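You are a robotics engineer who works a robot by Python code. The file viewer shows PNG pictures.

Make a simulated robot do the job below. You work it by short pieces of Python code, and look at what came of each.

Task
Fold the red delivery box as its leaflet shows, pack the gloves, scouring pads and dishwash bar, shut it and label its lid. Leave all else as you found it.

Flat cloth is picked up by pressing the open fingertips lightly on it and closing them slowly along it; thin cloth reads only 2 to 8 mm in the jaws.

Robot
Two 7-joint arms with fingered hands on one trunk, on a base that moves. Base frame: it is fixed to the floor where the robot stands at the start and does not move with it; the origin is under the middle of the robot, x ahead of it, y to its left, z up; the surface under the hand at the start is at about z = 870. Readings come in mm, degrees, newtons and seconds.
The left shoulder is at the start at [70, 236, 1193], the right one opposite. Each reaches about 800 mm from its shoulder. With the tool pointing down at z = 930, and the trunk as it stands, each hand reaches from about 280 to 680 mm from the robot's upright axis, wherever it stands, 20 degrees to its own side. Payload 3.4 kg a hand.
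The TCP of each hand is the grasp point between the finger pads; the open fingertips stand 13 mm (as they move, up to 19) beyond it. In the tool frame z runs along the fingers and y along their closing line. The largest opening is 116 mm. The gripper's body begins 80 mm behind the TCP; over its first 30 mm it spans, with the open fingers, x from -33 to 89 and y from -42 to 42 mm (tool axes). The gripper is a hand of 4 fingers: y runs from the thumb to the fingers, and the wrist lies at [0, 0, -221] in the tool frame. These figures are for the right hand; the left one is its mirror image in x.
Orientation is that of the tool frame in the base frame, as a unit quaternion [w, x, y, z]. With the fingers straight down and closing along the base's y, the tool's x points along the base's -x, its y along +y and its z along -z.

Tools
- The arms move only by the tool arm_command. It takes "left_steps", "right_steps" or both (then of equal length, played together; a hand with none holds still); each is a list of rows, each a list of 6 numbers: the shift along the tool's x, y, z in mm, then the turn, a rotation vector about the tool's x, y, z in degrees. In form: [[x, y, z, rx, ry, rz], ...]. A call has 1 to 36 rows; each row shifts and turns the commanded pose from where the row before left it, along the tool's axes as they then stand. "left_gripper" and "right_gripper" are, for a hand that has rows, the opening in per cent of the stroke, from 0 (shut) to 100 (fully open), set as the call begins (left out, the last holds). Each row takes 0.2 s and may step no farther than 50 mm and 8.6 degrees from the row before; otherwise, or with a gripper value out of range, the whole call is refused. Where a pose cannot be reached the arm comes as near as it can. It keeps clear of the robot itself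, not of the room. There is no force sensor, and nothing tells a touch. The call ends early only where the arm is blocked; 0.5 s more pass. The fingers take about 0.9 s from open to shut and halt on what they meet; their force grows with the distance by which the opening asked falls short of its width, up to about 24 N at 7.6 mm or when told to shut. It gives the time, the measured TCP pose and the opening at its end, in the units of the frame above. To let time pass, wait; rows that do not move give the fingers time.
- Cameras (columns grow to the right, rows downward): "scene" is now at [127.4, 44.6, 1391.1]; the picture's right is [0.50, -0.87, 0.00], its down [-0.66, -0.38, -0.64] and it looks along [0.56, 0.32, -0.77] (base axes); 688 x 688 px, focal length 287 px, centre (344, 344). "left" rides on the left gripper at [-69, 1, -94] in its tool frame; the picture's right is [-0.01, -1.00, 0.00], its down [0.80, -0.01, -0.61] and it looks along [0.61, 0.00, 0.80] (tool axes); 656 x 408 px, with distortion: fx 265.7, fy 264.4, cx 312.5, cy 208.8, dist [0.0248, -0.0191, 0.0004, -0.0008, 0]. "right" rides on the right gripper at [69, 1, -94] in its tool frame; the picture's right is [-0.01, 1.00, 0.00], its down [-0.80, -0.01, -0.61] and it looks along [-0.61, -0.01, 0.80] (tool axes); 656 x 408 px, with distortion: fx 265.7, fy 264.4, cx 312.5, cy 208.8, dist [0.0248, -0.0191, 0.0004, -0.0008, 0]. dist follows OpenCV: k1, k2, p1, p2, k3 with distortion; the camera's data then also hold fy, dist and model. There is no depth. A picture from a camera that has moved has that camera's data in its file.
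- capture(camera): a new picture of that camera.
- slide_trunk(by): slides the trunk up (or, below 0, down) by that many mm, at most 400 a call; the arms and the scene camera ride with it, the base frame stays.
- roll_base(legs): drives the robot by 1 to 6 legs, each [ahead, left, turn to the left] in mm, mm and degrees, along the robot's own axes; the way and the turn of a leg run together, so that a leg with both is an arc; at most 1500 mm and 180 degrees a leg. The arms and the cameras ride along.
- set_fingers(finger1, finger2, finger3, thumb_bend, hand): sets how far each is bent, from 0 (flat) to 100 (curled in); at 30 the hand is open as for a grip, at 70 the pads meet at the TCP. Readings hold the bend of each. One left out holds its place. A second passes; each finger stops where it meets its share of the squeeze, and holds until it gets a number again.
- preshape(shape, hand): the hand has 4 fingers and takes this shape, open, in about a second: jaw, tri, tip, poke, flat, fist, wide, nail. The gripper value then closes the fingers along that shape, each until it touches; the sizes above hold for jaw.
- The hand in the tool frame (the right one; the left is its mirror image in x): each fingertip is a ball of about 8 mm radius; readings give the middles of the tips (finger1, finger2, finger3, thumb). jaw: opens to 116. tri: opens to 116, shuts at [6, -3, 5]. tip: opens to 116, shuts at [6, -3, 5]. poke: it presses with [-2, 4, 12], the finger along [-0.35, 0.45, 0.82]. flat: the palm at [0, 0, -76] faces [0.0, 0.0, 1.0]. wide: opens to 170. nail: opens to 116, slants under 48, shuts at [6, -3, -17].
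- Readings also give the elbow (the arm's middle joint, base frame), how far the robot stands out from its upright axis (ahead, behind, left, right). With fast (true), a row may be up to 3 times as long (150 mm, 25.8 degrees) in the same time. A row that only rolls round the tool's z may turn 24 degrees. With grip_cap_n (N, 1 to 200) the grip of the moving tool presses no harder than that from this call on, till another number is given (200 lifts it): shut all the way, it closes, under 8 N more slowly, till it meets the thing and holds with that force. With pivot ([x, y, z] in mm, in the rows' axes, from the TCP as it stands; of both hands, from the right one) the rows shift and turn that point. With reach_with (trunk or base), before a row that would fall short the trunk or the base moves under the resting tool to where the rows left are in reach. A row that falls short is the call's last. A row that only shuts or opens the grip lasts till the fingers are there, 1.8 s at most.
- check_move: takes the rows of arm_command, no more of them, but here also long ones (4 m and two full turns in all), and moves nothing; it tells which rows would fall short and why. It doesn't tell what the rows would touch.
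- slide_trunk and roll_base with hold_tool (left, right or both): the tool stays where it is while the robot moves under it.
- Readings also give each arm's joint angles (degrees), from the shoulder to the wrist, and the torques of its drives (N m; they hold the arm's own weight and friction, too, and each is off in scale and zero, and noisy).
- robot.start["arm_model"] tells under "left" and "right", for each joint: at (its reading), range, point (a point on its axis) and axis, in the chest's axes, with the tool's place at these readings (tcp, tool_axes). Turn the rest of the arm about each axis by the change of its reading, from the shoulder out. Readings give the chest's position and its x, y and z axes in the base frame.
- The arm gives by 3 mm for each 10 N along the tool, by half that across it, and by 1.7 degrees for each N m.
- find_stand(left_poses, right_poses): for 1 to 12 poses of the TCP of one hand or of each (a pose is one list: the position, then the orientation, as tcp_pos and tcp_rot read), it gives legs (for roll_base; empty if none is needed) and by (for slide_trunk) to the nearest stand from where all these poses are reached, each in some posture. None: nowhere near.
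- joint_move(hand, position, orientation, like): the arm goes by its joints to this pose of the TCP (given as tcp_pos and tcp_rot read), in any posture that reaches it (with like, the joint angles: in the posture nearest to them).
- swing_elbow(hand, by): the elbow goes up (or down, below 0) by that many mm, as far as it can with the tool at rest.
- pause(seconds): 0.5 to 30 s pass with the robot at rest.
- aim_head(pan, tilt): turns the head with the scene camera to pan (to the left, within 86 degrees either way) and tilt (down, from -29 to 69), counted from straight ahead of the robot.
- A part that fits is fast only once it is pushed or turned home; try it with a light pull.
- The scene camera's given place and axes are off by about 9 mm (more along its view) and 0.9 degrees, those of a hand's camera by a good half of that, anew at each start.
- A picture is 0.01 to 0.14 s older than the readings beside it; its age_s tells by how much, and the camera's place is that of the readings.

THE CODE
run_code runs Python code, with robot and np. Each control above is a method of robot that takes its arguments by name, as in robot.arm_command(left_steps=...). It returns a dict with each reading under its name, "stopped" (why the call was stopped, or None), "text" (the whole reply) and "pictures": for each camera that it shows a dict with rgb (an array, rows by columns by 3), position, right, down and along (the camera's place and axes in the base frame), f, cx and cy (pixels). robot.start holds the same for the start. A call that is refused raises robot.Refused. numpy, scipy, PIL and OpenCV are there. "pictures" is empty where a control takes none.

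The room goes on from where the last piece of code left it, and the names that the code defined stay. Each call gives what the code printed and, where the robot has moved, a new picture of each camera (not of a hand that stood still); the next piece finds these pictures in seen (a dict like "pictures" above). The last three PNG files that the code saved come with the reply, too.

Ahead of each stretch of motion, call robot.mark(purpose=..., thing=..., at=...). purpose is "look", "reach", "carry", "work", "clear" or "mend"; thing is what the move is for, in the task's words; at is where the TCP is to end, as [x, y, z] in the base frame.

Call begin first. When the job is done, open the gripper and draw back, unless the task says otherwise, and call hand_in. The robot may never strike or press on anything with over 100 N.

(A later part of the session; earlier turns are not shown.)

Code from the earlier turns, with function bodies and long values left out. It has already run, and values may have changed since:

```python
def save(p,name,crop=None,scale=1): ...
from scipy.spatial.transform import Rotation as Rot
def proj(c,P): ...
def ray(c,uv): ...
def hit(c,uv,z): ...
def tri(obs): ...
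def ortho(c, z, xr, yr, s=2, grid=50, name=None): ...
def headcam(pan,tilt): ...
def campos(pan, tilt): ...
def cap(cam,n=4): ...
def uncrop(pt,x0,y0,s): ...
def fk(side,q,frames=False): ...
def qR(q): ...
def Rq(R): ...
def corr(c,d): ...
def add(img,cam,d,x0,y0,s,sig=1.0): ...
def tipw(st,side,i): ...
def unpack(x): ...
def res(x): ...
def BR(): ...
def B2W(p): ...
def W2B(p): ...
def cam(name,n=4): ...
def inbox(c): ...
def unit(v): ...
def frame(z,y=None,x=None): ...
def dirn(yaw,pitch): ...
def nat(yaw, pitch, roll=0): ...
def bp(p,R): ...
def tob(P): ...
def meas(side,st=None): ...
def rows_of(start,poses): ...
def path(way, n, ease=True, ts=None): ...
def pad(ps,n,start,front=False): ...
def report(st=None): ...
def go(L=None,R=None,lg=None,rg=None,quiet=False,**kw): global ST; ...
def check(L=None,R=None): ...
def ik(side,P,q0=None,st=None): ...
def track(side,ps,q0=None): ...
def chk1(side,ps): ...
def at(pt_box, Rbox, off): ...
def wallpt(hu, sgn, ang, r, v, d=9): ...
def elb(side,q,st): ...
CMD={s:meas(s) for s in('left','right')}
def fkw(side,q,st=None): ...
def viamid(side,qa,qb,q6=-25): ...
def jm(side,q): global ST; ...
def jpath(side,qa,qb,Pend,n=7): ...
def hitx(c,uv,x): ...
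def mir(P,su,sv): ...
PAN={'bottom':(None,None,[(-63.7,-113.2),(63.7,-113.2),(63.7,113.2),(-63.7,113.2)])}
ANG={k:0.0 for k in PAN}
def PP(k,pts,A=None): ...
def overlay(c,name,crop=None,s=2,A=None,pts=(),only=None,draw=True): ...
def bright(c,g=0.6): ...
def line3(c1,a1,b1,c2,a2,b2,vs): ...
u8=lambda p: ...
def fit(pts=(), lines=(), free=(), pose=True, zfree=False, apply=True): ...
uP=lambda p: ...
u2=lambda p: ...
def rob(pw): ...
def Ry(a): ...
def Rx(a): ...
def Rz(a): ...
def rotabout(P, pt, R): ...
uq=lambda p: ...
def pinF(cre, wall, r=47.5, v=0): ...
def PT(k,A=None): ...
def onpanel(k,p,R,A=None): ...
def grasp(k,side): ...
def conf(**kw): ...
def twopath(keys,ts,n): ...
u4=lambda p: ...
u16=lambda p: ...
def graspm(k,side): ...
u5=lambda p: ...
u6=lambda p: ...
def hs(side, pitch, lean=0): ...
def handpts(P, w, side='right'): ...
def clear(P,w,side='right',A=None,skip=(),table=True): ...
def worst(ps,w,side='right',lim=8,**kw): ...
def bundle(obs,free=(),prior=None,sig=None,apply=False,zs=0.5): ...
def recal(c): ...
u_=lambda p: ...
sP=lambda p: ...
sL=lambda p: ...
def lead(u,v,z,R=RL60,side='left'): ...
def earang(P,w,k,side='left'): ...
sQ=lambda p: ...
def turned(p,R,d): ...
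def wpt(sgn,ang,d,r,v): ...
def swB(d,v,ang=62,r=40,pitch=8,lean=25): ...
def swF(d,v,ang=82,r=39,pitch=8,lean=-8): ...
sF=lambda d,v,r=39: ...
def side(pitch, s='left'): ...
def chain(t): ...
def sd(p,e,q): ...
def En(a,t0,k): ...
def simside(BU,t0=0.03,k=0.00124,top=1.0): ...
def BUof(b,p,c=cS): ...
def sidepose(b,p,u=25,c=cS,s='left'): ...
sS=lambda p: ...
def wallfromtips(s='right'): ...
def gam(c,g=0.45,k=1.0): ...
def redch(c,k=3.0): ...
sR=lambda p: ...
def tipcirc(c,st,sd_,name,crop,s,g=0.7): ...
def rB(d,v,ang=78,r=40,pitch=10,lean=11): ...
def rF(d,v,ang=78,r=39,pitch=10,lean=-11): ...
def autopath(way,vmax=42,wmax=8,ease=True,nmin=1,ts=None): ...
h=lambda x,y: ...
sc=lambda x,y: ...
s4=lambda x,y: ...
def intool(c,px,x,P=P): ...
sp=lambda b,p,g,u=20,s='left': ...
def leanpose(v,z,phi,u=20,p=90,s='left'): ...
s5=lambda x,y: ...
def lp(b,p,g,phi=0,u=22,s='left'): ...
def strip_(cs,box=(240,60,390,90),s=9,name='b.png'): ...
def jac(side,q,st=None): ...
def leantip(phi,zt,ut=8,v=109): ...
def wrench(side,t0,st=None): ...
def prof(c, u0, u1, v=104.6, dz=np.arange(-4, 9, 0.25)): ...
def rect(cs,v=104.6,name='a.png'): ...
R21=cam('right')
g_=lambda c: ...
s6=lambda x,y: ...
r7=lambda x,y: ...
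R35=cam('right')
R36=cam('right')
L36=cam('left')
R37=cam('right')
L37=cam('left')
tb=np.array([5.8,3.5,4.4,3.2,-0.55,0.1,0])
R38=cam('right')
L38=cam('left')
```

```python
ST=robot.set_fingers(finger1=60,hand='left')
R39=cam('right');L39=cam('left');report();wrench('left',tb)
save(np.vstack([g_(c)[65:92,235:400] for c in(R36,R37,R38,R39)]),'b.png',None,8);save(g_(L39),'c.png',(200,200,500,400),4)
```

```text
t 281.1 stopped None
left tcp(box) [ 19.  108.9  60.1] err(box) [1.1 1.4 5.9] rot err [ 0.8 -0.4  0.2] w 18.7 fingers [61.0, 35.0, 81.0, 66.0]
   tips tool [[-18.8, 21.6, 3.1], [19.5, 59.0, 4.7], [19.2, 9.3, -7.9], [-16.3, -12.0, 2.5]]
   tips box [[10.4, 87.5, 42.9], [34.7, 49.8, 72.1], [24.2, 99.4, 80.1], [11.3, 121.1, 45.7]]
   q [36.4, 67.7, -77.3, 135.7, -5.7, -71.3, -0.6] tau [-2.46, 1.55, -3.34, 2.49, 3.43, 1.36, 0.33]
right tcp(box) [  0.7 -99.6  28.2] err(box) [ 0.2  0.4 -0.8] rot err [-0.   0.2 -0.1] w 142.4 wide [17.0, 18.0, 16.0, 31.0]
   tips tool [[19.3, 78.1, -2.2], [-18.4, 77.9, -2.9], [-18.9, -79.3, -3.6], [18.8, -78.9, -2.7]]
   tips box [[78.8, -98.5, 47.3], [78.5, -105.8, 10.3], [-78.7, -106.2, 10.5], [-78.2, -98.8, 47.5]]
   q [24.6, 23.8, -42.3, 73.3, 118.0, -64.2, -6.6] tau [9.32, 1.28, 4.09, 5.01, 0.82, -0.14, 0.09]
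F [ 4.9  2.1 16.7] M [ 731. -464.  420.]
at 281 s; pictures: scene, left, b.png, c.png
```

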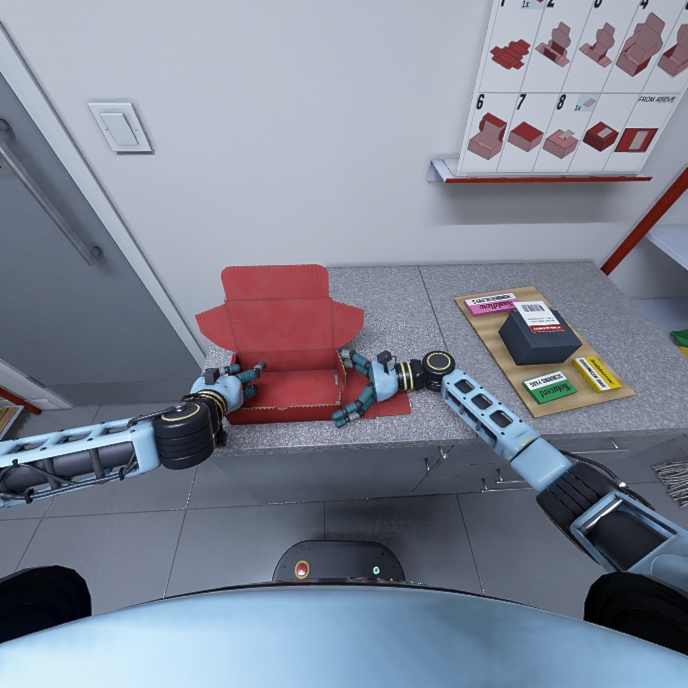

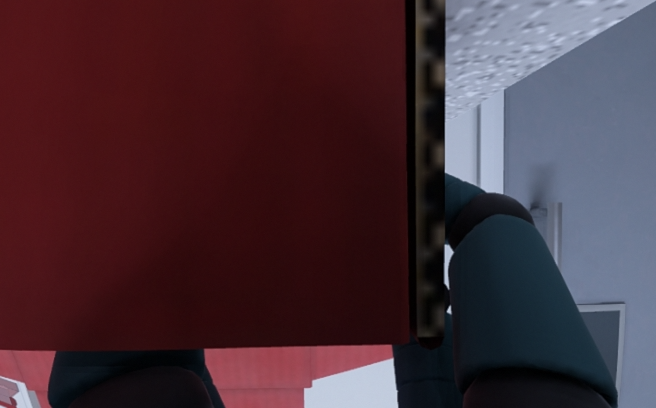

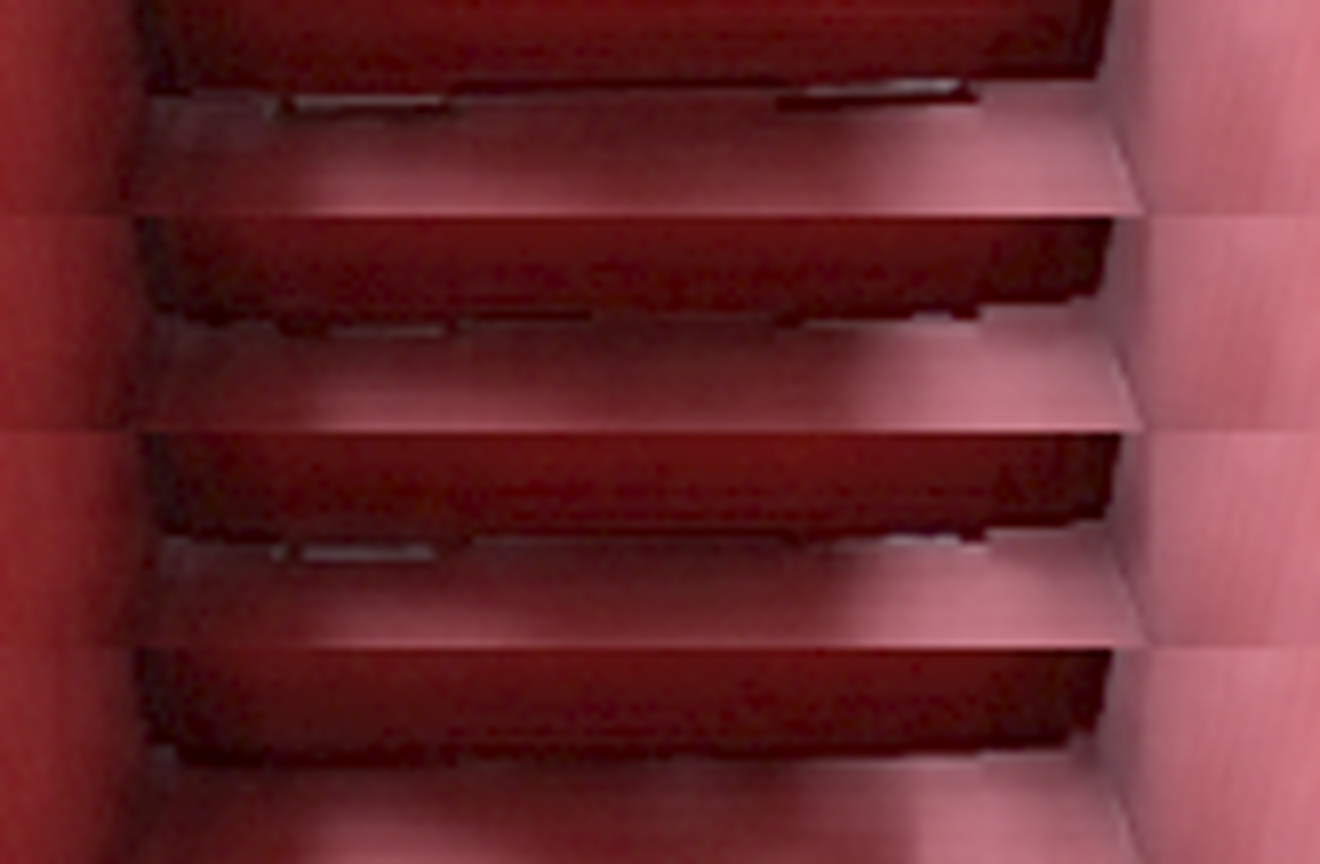

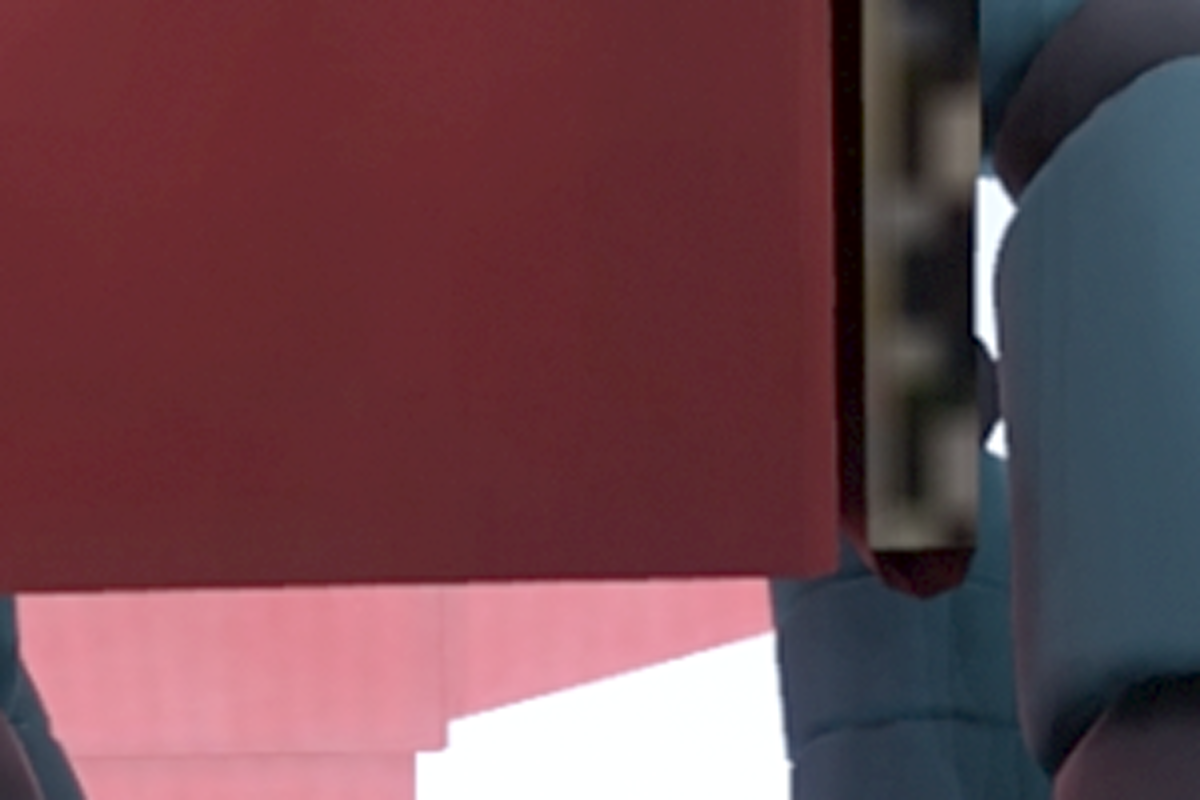

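```python
robot.mark(purpose='clear',thing='left side wall',at=B2W([18,108,76]).tolist())
ST=robot.set_fingers(thumb_bend=58,hand='left')
print(ST['left_bend'],ST['left_fingertips'])
go(L=autopath([CMD['left'],leantip(53,56,10.5,107.5)],vmax=7,ease=False),quiet=True)
R40=cam('right');L40=cam('left');report();wrench('left',tb)
save(np.vstack([g_(c)[60:92,235:400] for c in(R39,R40)]),'b.png',None,8);save(g_(L40),'c.png',None,2)
```

```text
[61.0, 35.0, 78.0, 58.0] [[-18.5, 22.6, 3.9], [19.5, 59.0, 4.7], [19.2, 4.2, -6.4], [-16.8, -23.7, 4.2]]
t 283.9 stopped None
left tcp(box) [ 16.9 107.4  73.8] err(box) [-1.  -0.1 -0.4] rot err [0.  0.1 0.4] w 33.0 fingers [60.0, 35.0, 73.0, 58.0]
   tips tool [[-19.3, 23.4, 4.3], [19.5, 59.0, 4.7], [19.5, -3.3, 1.6], [-17.8, -25.3, 3.9]]
   tips box [[8.9, 84.0, 55.8], [32.9, 48.5, 86.5], [30.0, 110.8, 88.4], [9.1, 132.7, 57.3]]
   q [37.3, 68.8, -76.0, 138.3, -3.0, -72.5, -1.3] tau [5.72, 3.47, 4.56, 2.87, -0.7, 0.01, -0.02]
right tcp(box) [  1.3 -99.8  29.1] err(box) [0.8 0.2 0.1] rot err [-0.1  0.3 -0.1] w 141.1 wide [17.0, 18.0, 16.0, 31.0]
   tips tool [[18.9, 77.8, -3.3], [-18.4, 77.9, -2.9], [-18.9, -79.3, -3.6], [19.3, -78.4, -3.4]]
   tips box [[79.2, -99.9, 47.9], [79.1, -106.0, 11.1], [-78.1, -106.6, 11.5], [-77.0, -99.7, 49.0]]
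   q [24.6, 23.9, -42.4, 73.7, 117.9, -64.1, -6.4] tau [9.69, 1.05, 4.27, 4.34, 0.82, -0.27, 0.03]
F [-0.7  0.7  0.9] M [-163.  221. -181.]
at 284 s; pictures: scene, left, b.png, c.png
```

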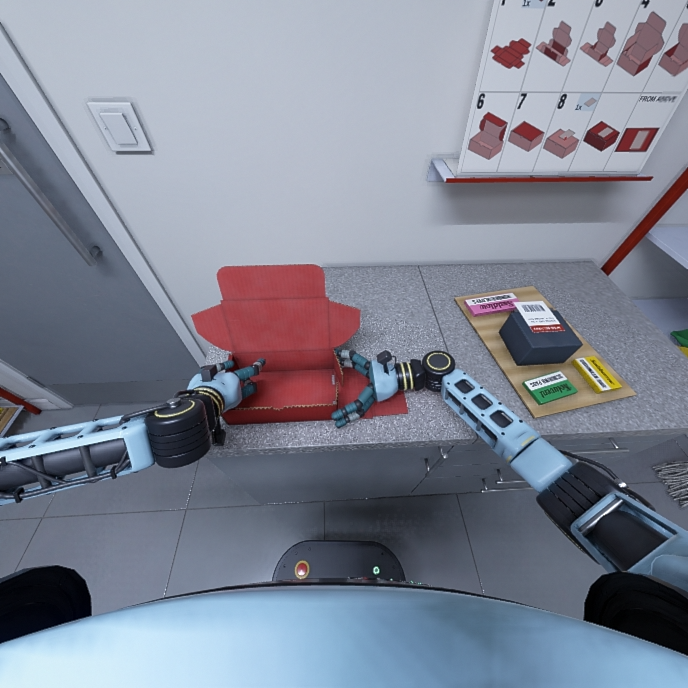

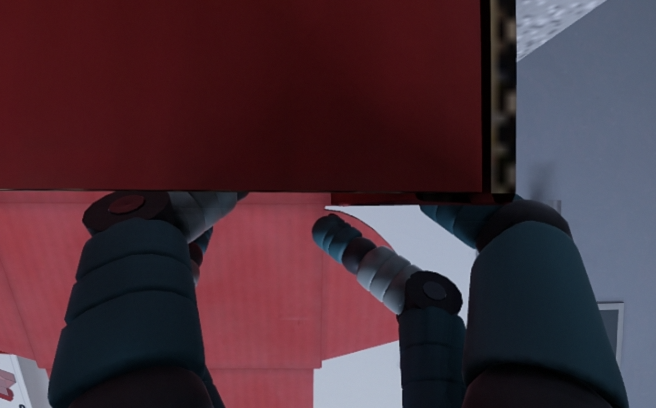

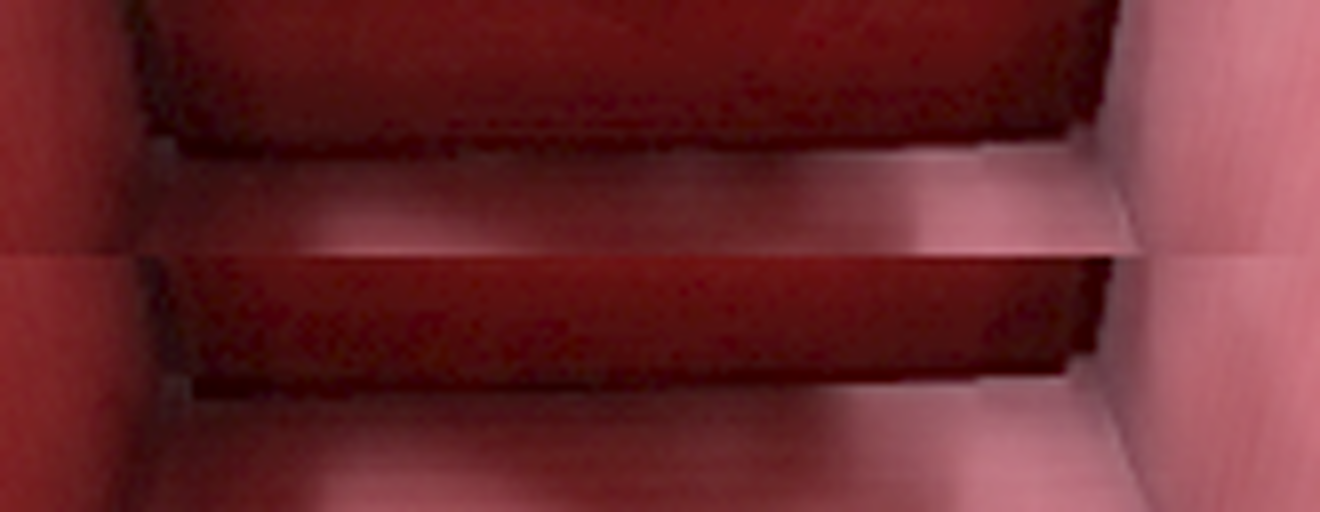

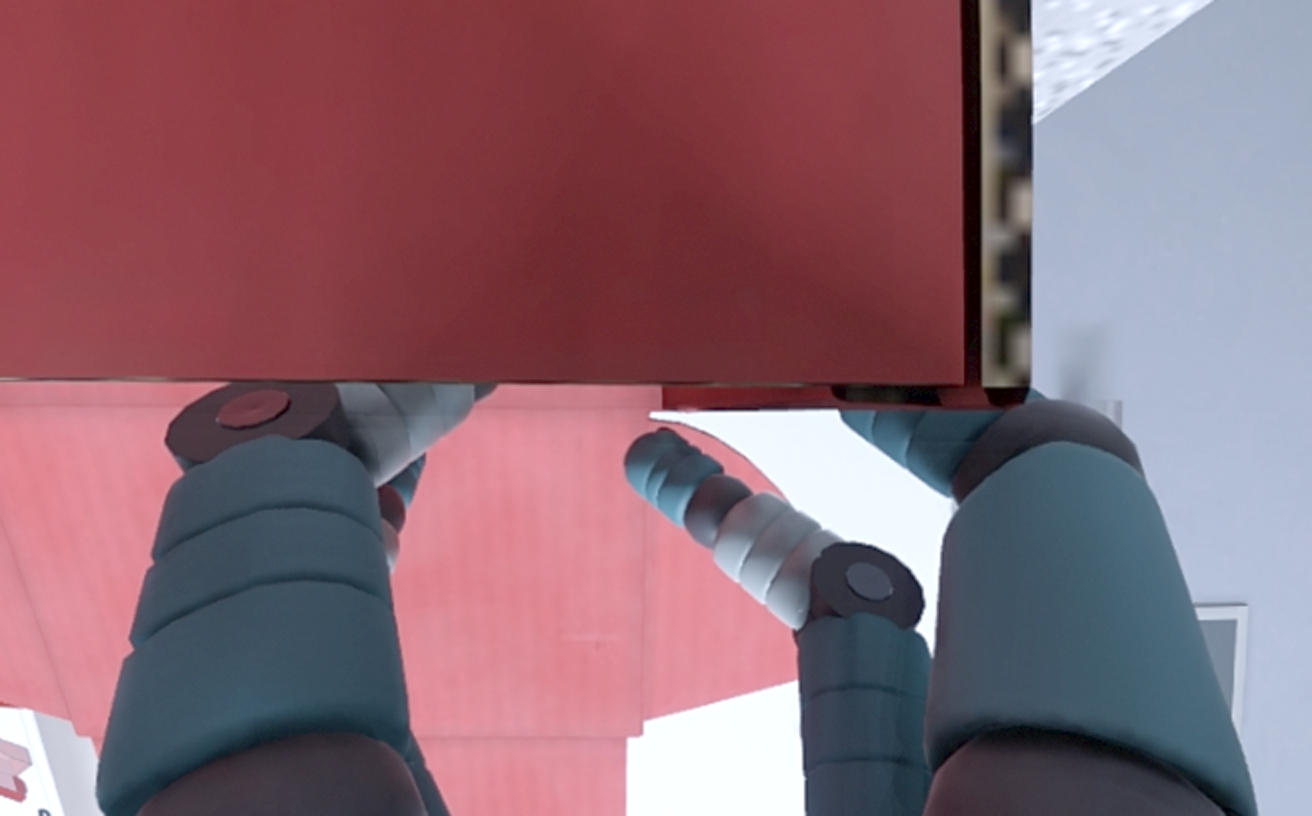

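```python
robot.mark(purpose='clear',thing='box walls',at=B2W([0,-150,40]).tolist())
wayR=[CMD['right'],bp([0,-125,31],hs('right',11)),bp([2,-160,42],hs('right',14))]
psR=[CMD['right']]+autopath(wayR,vmax=20)
psL=[CMD['left']]+autopath([CMD['left'],leanpose(109,104,44,12)],vmax=12,wmax=3)
print(chk1('left',psL),chk1('right',psR))
go(L=psL,R=psR,lg=34,rg=96,quiet=True)
S41=cam('scene');R41=cam('right');L41=cam('left');report()
save(S41,'a.png',(180,300,430,440),6);save(R41,'b.png',None,2);save(L41,'c.png',None,2)
```

```text
every row is in reach every row is in reach
t 286.1 stopped None
left tcp(box) [ 10.9 108.  104.2] err(box) [-1.1 -1.   0.2] rot err [ 0.1 -0.1  0.3] w 56.9 wide [50.0, 50.0, 50.0, 50.0]
   tips tool [[-19.0, 35.0, 3.3], [18.4, 37.5, 5.0], [19.5, -36.8, 3.9], [-18.5, -36.4, 4.3]]
   tips box [[-0.3, 72.9, 88.6], [27.8, 70.5, 113.3], [27.4, 144.8, 115.0], [0.4, 144.3, 88.3]]
   q [43.9, 70.9, -70.1, 141.9, 18.7, -76.3, -9.3] tau [6.31, 3.98, 4.91, 1.93, -0.47, 0.02, -0.04]
right tcp(box) [   1.9 -159.4   42.8] err(box) [-0.1  0.6  0.8] rot err [ 0.2  0.4 -0.4] w 163.4 wide [3.0, 2.0, 4.0, 8.0]
   tips tool [[19.0, 89.8, -9.8], [-18.9, 90.7, -10.9], [-18.5, -89.2, -9.4], [19.5, -91.0, -11.0]]
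   tips box [[91.8, -164.9, 63.0], [92.4, -175.0, 26.5], [-87.5, -172.4, 27.7], [-89.0, -164.8, 65.0]]
   q [24.4, 32.1, -39.2, 78.4, 118.3, -67.9, -3.1] tau [9.9, 3.18, 4.99, 3.71, 0.9, -0.29, 0.03]
at 286 s; pictures: scene, right, left, a.png, b.png, c.png
```

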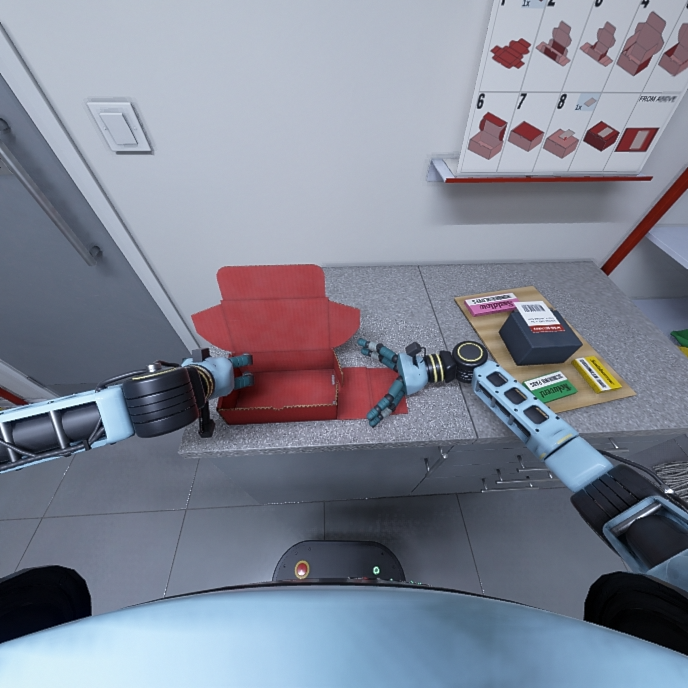

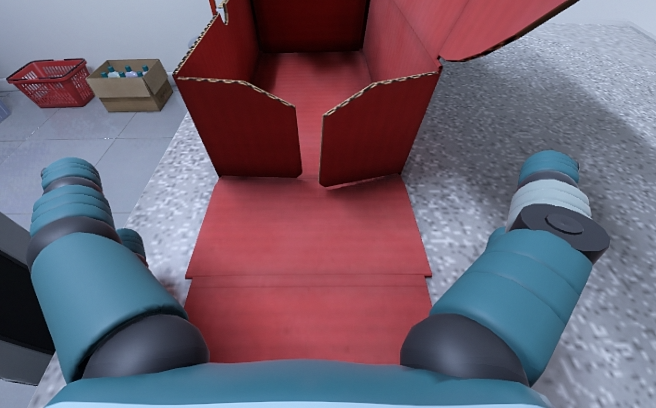

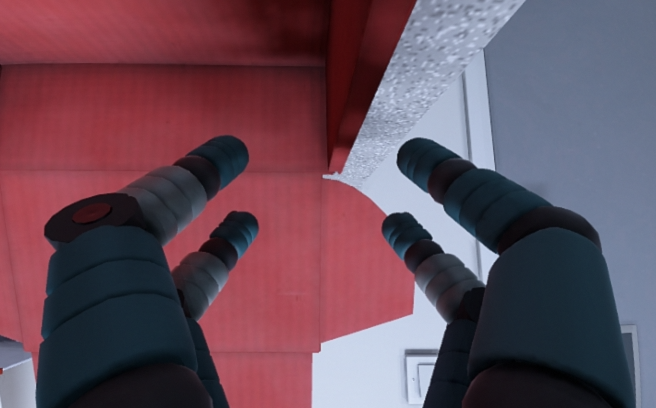

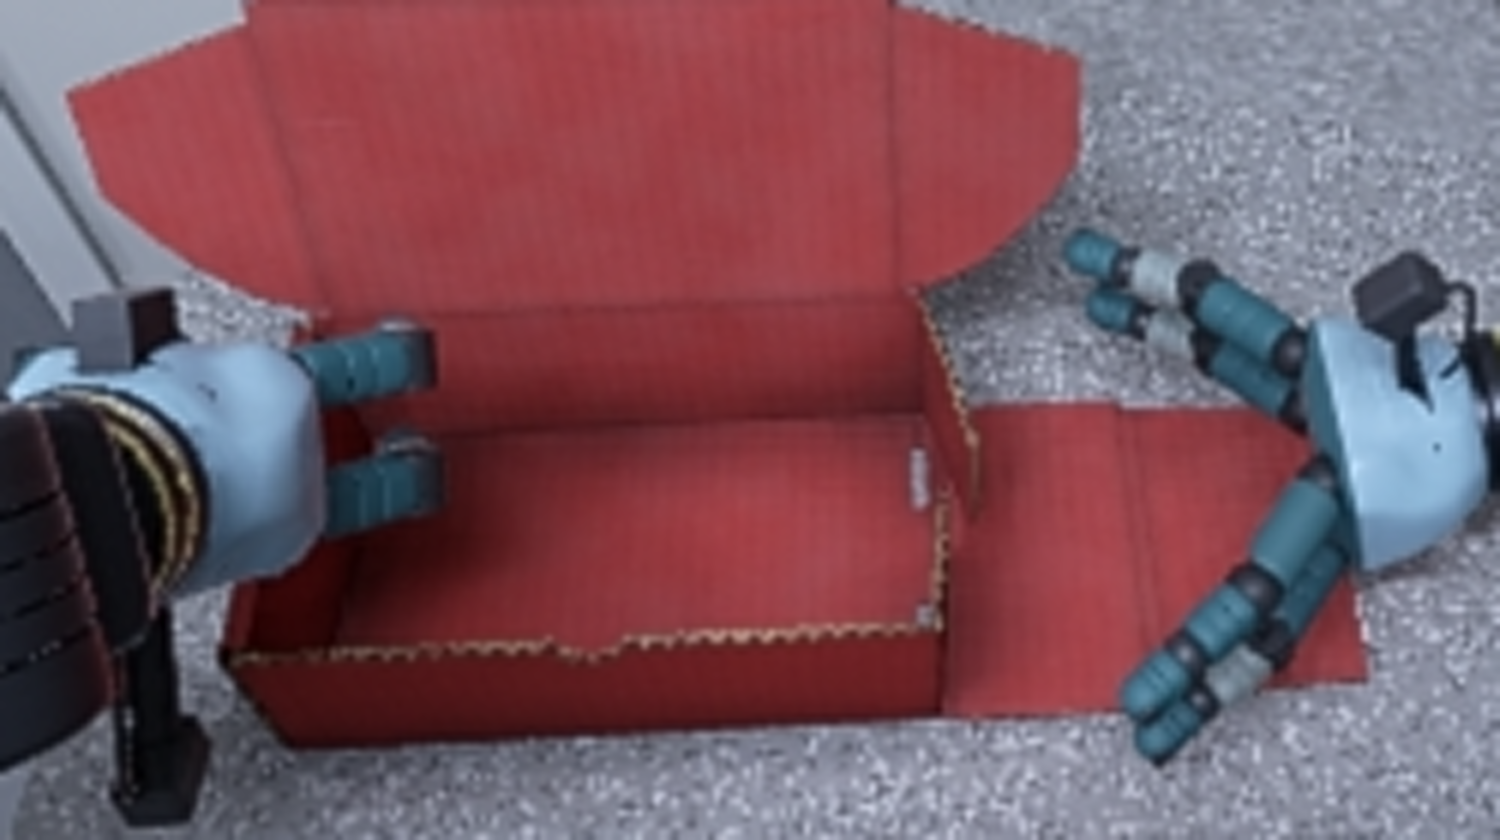

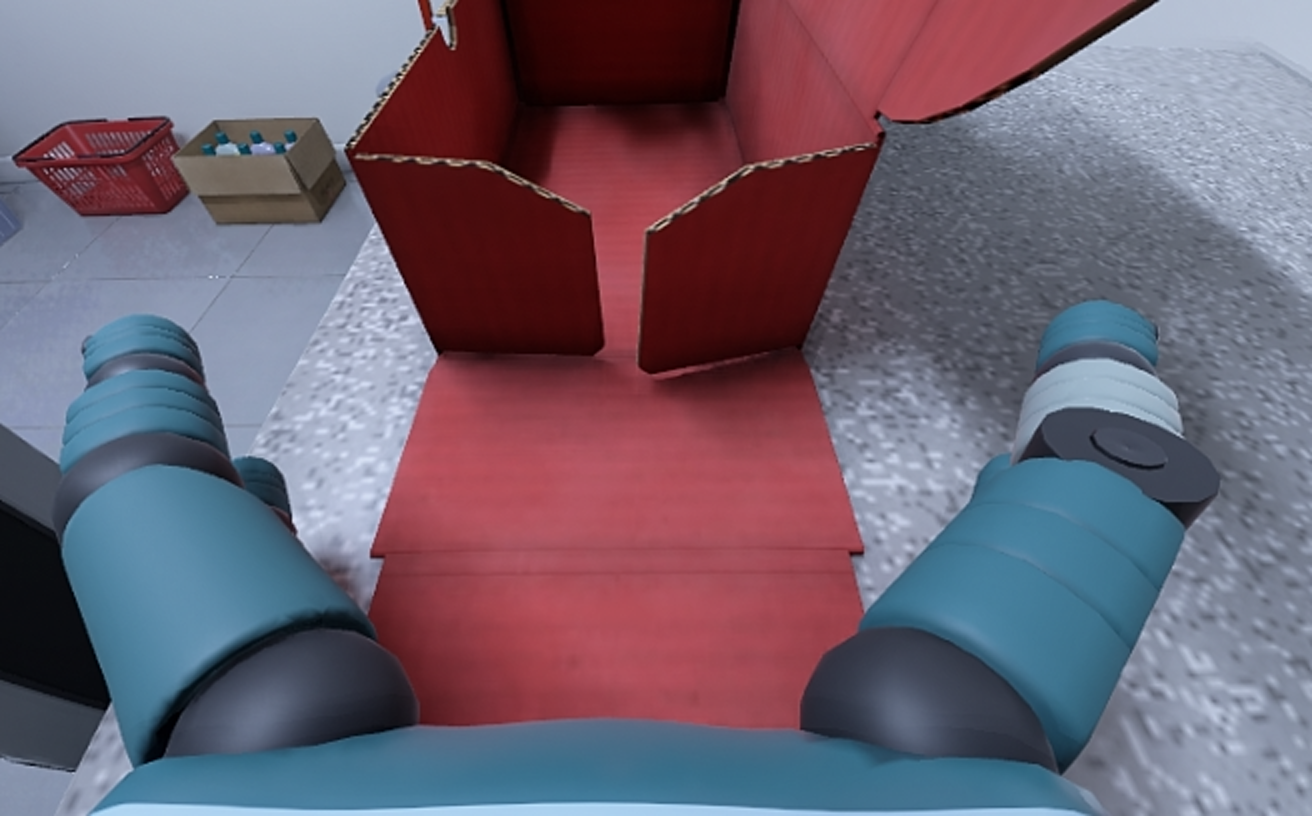

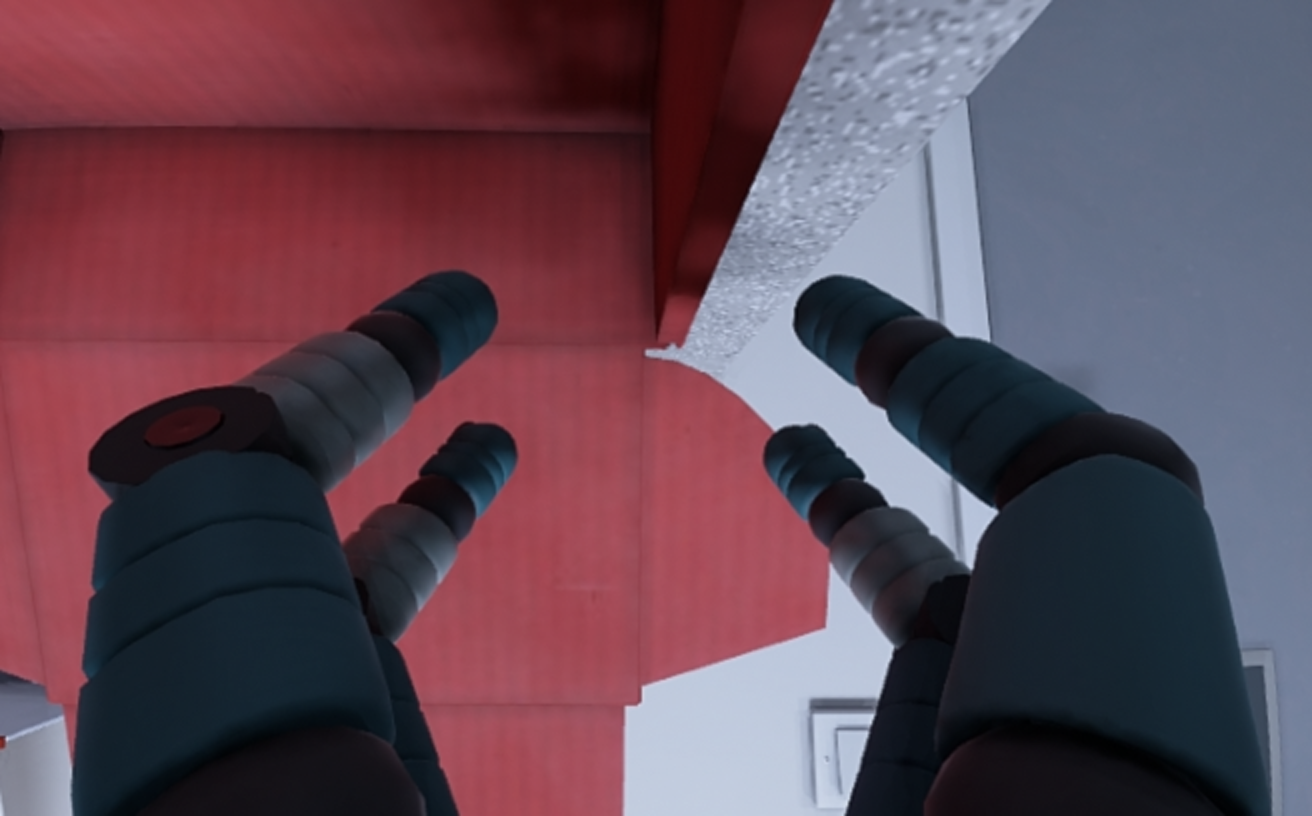

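```python
import inspect
ANG.update(outL=90,stripL=90,inL=90,front=87,back=86)
s6b=lambda x,y:np.array([180+(x+0.5)/6-0.5,300+(y+0.5)/6-0.5])
pts=[(R41,'front',(-137.2,-110),h(347,149)),(R41,'back',(137.2,-110),h(884,131)),
(R41,'earFR',(-119.5,-170),h(590,213)),(R41,'earFR',(-70,-170),h(604,345)),(R41,'earBR',(119.5,-170),h(648,232)),(R41,'earBR',(70,-170),h(638,365)),
(R41,'outR',(-65.3,-187),h(371,555)),(R41,'outR',(65.3,-187),h(863,552)),(R41,'outR',(-65.3,-113.2),h(438,356)),(R41,'outR',(65.3,-113.2),h(803,350)),
(S41,'front',(-137.2,110),s6b(232,660)),(S41,'front',(-137.2,-110),s6b(942,627)),(S41,'inR',(-58,-264.4),s6b(1368,680))]
fit(pts,free=('front','back','earFR','earBR','outR'))
overlay(R41,'a.png',s=2); overlay(S41,'b.png',crop=(180,300,430,440),s=6); overlay(L41,'c.png',s=2)
```

```text
shift(box) [ 0.1 10.2  0. ] turn -0.34 {'front': np.float64(87.9), 'back': np.float64(86.1), 'earFR': np.float64(83.7), 'earBR': np.float64(72.4), 'outR': np.float64(-0.4)}
 res [ 0.8 -1.  -1.2  1.5 -1.1 -0.8  0.6  0.6  0.7 -1.6 -0.2  0.8  0.6 -0.1 -0.5 -0.5 -1.6  1.7  0.8  1.8  0.7  0.  -0.4 -0.3  0.7 -0.3]
{'o': array([558.5, 469.4, 870.2]), 'th': np.float64(-9.79980364408945)}
at 286 s; pictures: a.png, b.png, c.png
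```

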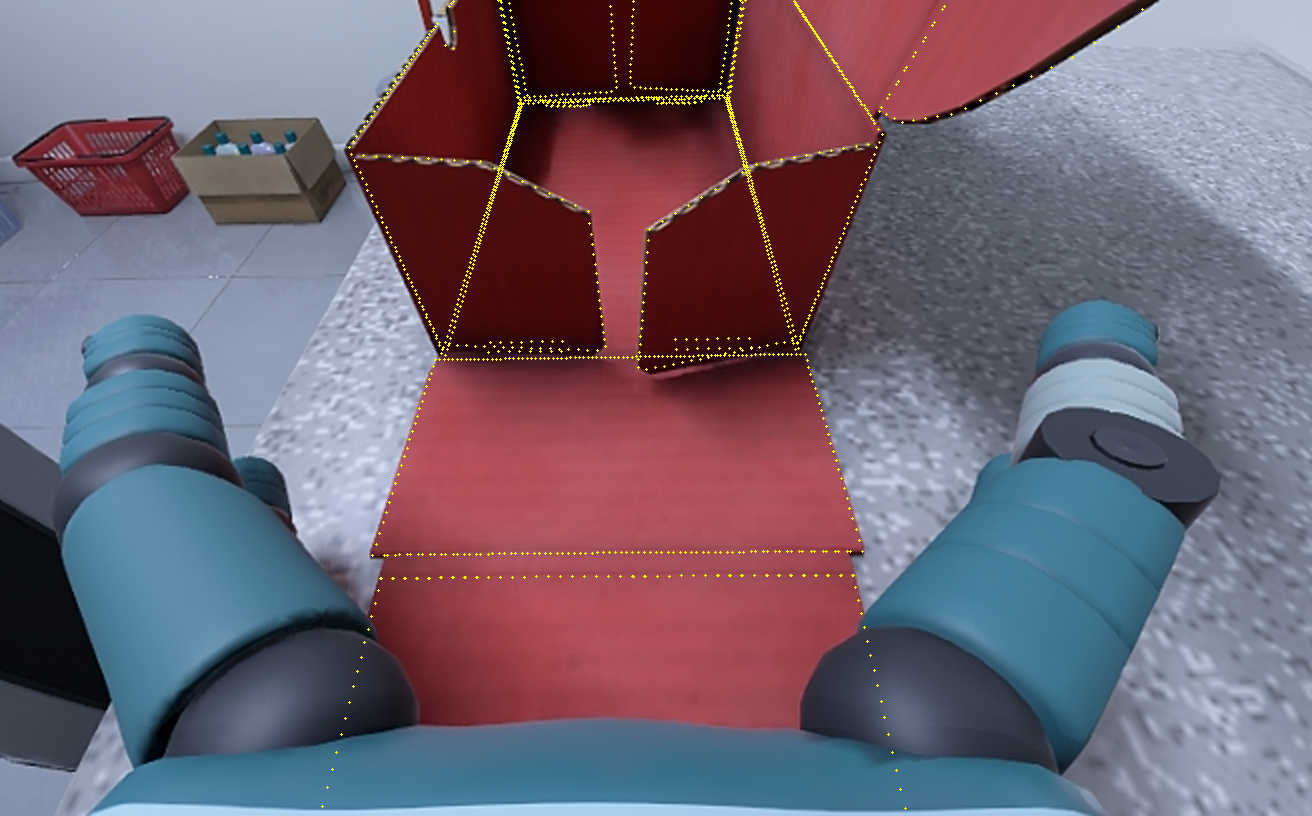

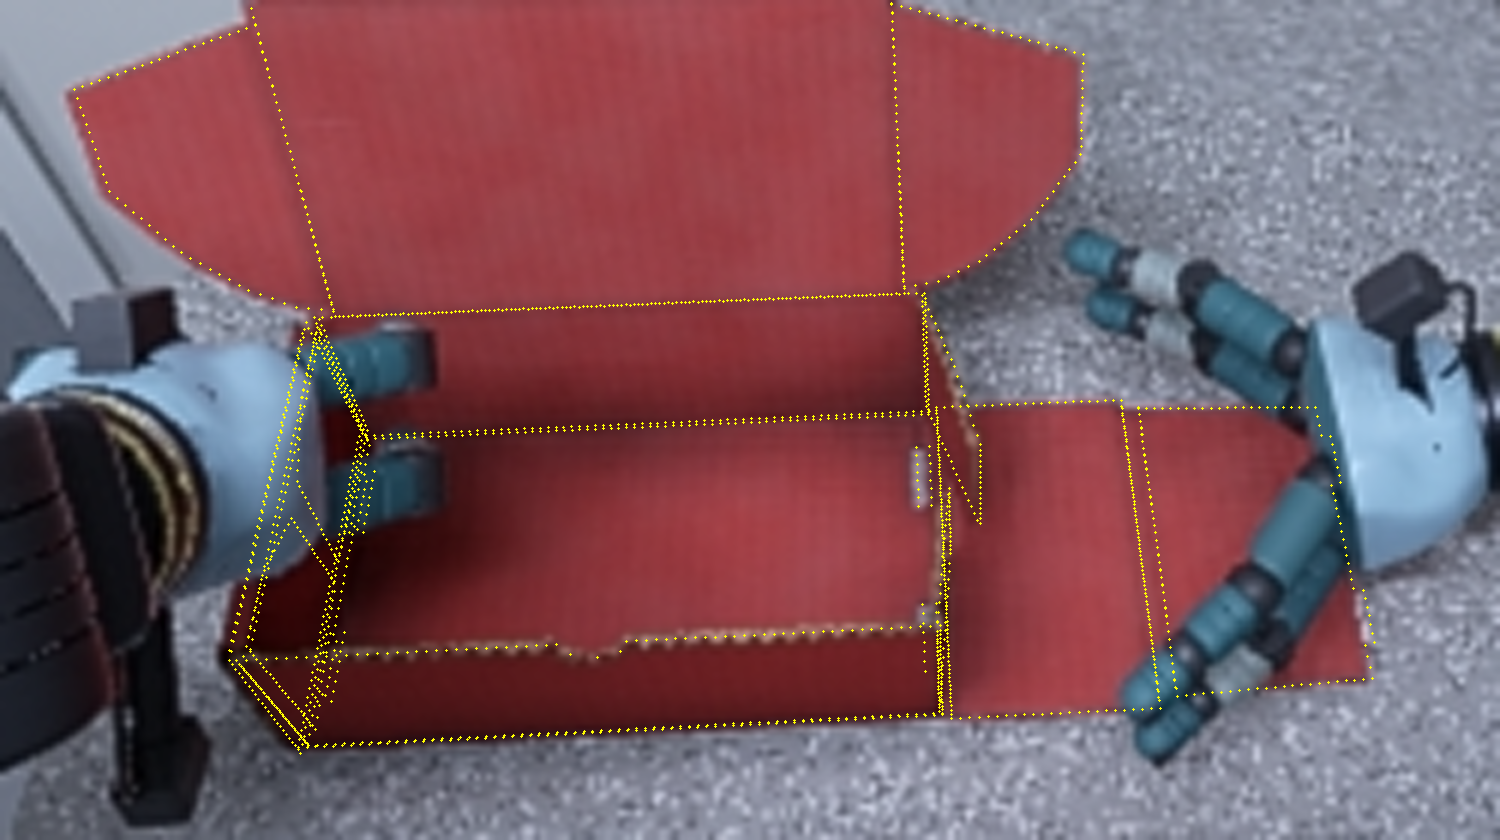

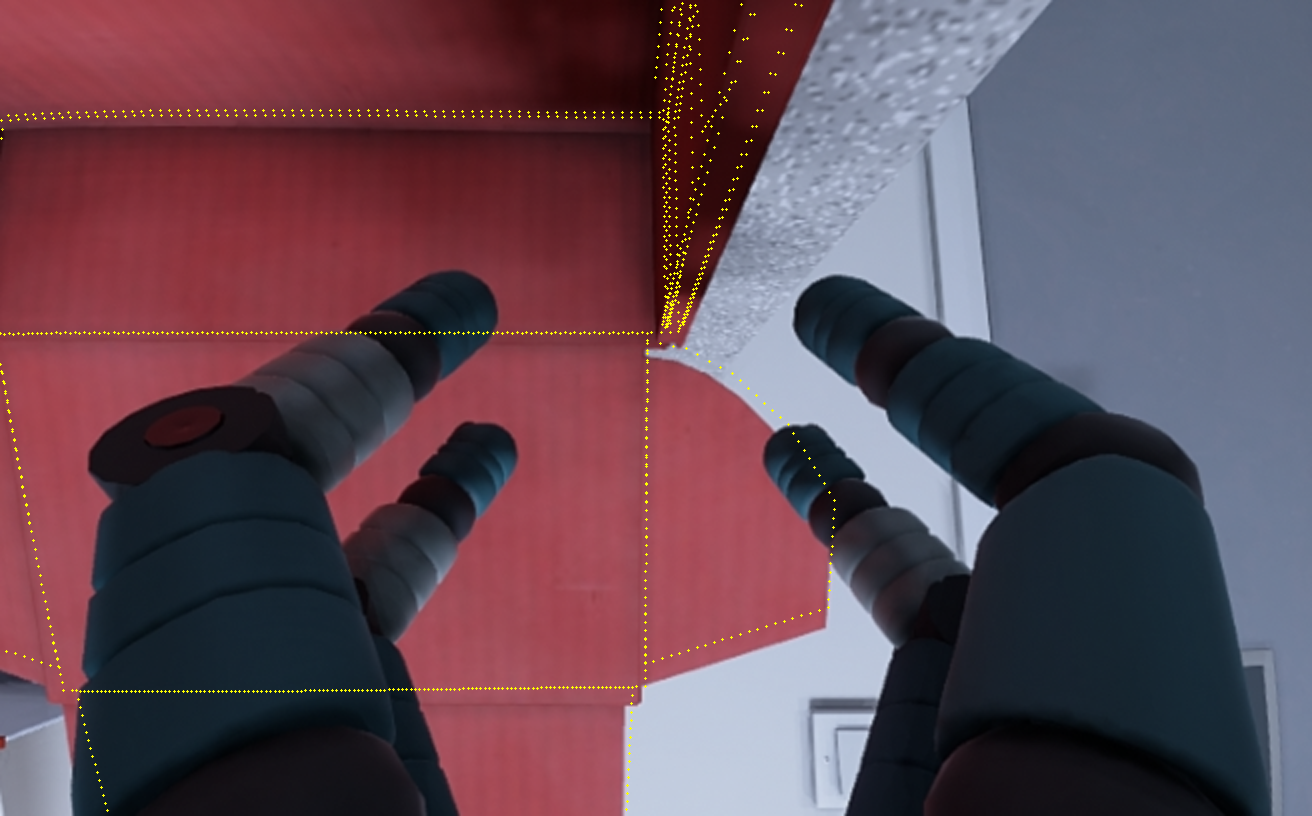

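```python
report()
def earang(P,w,k,side_='right',a0=60):
    for a in np.arange(a0,150,1.0):
        A=dict(ANG);A[k]=a
        if clear(P,w,side_,A,skip=[x for x in PAN if x!=k],table=False)[k]>=0: return a
    return 150
for yaw in (0,10,20):
  for u,v in [(16,-135),(16,-110),(14,-95),(14,-88),(14,-82),(18,-88),(20,-85)]:
    P=bp([u,v,35],Rz(-yaw)@hs('right',12))
    o=clear(P,0,'right',skip=('earBR','earFR'))
    print(yaw,(u,v),'earB',earang(P,0,'earBR'),'earF',earang(P,0,'earFR'),{k:round(x) for k,x in o.items() if x<12})
PA=bp([-66.2,45,53],hs('left',80,-2))
PA0=bp([-62,47,104],hs('left',80,-4))
wl=autopath([CMD['left'],bp([-25,75,122],Rot.from_matrix([tob(CMD['left'])[1],tob(PA0)[1]]).mean([0.45,0.55]).as_matrix()),PA0,PA])
print(len(wl),chk1('left',wl));worst(wl,57,'left',lim=12);print(track('left',wl).round(0)[::3])
```

```text
t 286.1 stopped None
left tcp(box) [ 10.2  97.8 104.2] err(box) [-1.1 -1.1  0.2] rot err [ 0.1 -0.1  0.3] w 56.9 wide [50.0, 50.0, 50.0, 50.0]
   tips tool [[-19.0, 35.0, 3.3], [18.4, 37.5, 5.0], [19.5, -36.8, 3.9], [-18.5, -36.4, 4.3]]
   tips box [[-0.7, 62.7, 88.6], [27.4, 60.5, 113.3], [26.5, 134.8, 115.0], [-0.5, 134.1, 88.3]]
   q [43.9, 70.9, -70.1, 141.9, 18.7, -76.3, -9.3] tau [6.31, 3.98, 4.91, 1.93, -0.47, 0.02, -0.04]
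right tcp(box) [   2.8 -169.5   42.8] err(box) [-0.1  0.6  0.8] rot err [ 0.2  0.4 -0.4] w 163.4 wide [3.0, 2.0, 4.0, 8.0]
   tips tool [[19.0, 89.8, -9.8], [-18.9, 90.7, -10.9], [-18.5, -89.2, -9.4], [19.5, -91.0, -11.0]]
   tips box [[92.8, -174.5, 63.0], [93.4, -184.6, 26.5], [-86.5, -183.0, 27.7], [-88.0, -175.5, 65.0]]
   q [24.4, 32.1, -39.2, 78.4, 118.3, -67.9, -3.1] tau [9.9, 3.18, 4.99, 3.71, 0.9, -0.29, 0.03]
0 (16, -135) earB 84.0 earF 63.0 {'table': 9, 'outR': 8}
0 (16, -110) earB 114.0 earF 96.0 {'table': 9, 'bottom': 7, 'outR': 8}
0 (14, -95) earB 128.0 earF 110.0 {'table': 9, 'bottom': 7, 'back': 10, 'outR': 10}
0 (14, -88) earB 134.0 earF 113.0 {'table': 9, 'bottom': 7, 'back': 6, 'outR': 11}
0 (14, -82) earB 139.0 earF 118.0 {'table': 9, 'bottom': 7, 'back': 5, 'lid': 11, 'outR': 11}
0 (18, -88) earB 137.0 earF 111.0 {'table': 9, 'bottom': 7, 'back': 3, 'lid': 11, 'wingR': 11, 'outR': 11}
0 (20, -85) earB 150 earF 112.0 {'table': 9, 'bottom': 7, 'back': 0, 'lid': 8, 'wingR': 9, 'outR': 11}
10 (16, -135) earB 85.0 earF 70.0 {'table': 9, 'outR': 8}
10 (16, -110) earB 113.0 earF 98.0 {'table': 9, 'bottom': 7, 'outR': 8}
10 (14, -95) earB 128.0 earF 111.0 {'table': 9, 'bottom': 7, 'outR': 10}
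10 (14, -88) earB 134.0 earF 117.0 {'table': 9, 'bottom': 7, 'outR': 10}
10 (14, -82) earB 139.0 earF 122.0 {'table': 9, 'bottom': 7, 'back': 12, 'outR': 11}
10 (18, -88) earB 137.0 earF 115.0 {'table': 9, 'bottom': 7, 'back': 10, 'outR': 10}
10 (20, -85) earB 141.0 earF 116.0 {'table': 9, 'bottom': 7, 'back': 7, 'outR': 11}
20 (16, -135) earB 85.0 earF 75.0 {'table': 9, 'outR': 7}
20 (16, -110) earB 111.0 earF 99.0 {'table': 9, 'bottom': 7, 'outR': 7}
20 (14, -95) earB 127.0 earF 114.0 {'table': 9, 'bottom': 7, 'outR': 9}
20 (14, -88) earB 134.0 earF 122.0 {'table': 9, 'bottom': 7, 'outR': 10}
20 (14, -82) earB 138.0 earF 130.0 {'table': 9, 'bottom': 7, 'outR': 11}
20 (18, -88) earB 137.0 earF 119.0 {'table': 9, 'bottom': 7, 'outR': 10}
20 (20, -85) earB 141.0 earF 121.0 {'table': 9, 'bottom': 7, 'outR': 10}
16 every row is in reach
0 [ 10.  98. 106.] {}
1 [  6.  96. 110.] {}
2 [  2.  93. 114.] {}
3 [ -3.  90. 117.] {}
4 [ -7.  87. 119.] {}
5 [-13.  84. 121.] {}
6 [-18.  80. 122.] {}
7 [-23.  76. 122.] {}
8 [-29.  72. 122.] {}
9 [-36.  67. 121.] {}
10 [-43.  61. 119.] {}
11 [-50.  55. 115.] {}
12 [-57.  50. 110.] {}
13 [-62.  47. 104.] {}
14 [-65.  46.  74.] {}
15 [-66.  45.  53.] {}
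[[ 45.  71. -70. 141.  22. -77.  -8.   0.]
 [ 63.  66. -79. 140.  38. -86.  12.   0.]
 [ 81.  63. -92. 136.  57. -85.  33.   0.]
 [ 86.  62. -94. 133.  71. -82.  50.   0.]
 [ 82.  64. -91. 132.  79. -78.  65.   0.]
 [ 69.  63. -88. 127.  74. -73.  69.   0.]]
at 286 s; pictures: scene
```

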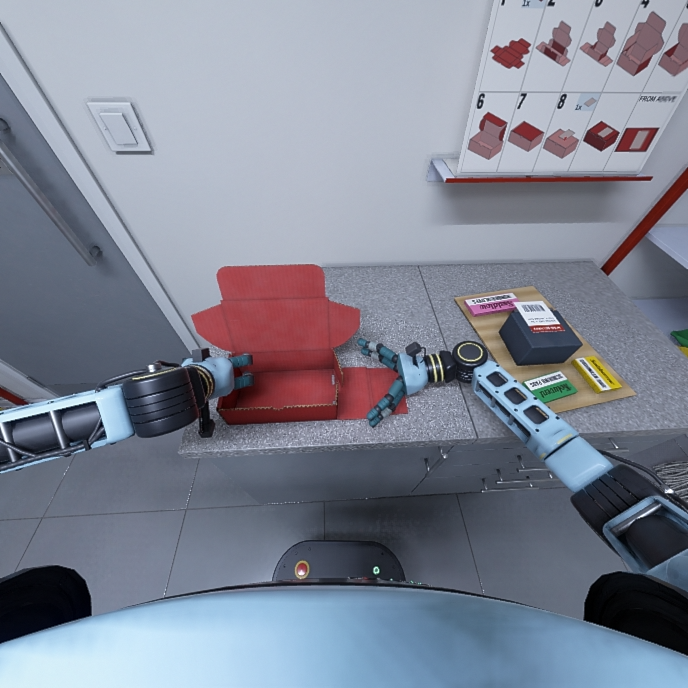

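```python
robot.mark(purpose='reach',thing='red delivery box (front wall, to hold it; right hand to the back-right ear)',at=PA[0].round().tolist())
PE0=bp([16,-153,37],Rz(-6)@hs('right',12))
wr=path([CMD['right'],PE0],len(wl))
go(L=wl,R=wr,rg=0,grip_cap_n=24)
L42=cam('left');R42=cam('right');S42=cam('scene')
overlay(L42,'a.png',s=2);overlay(R42,'b.png',s=2);overlay(S42,'c.png',crop=(180,300,430,440),s=6)
```

```text
t 289.9 stopped None
left tcp(box) [-66.9  43.5  51.8] err(box) [-0.7 -1.5 -1.2] rot err [ 0.2 -0.   0.4] w 57.2 wide [50.0, 50.0, 50.0, 50.0]
   tips tool [[-18.1, 36.4, 3.8], [18.4, 37.5, 5.0], [19.5, -36.8, 3.9], [-18.5, -36.4, 4.3]]
   tips box [[-30.4, 25.3, 52.4], [-29.3, 61.0, 45.1], [-103.6, 61.8, 43.3], [-103.2, 24.3, 49.4]]
   q [31.0, 54.5, -47.8, 127.9, 62.2, -90.1, 62.7] tau [7.33, 3.32, 5.03, 2.47, 0.16, 0.1, -0.06]
right tcp(box) [  16.3 -152.1   36.3] err(box) [ 0.3  0.9 -0.7] rot err [-0.2  0.4  0.2] w 61.0 wide [47.0, 48.0, 47.0, 51.0]
   tips tool [[19.9, 40.4, 4.9], [-19.1, 39.6, 4.7], [-18.4, -41.4, 4.7], [18.8, -36.1, 5.9]]
   tips box [[57.5, -147.2, 54.5], [55.6, -155.5, 16.4], [-25.0, -147.2, 17.6], [-18.6, -138.7, 53.6]]
   q [21.6, 29.7, -38.3, 78.9, 117.4, -61.0, -3.1] tau [9.13, 2.67, 4.49, 4.26, 0.84, -0.23, 0.08]
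at 290 s; pictures: scene, right, left, a.png, b.png, c.png
```

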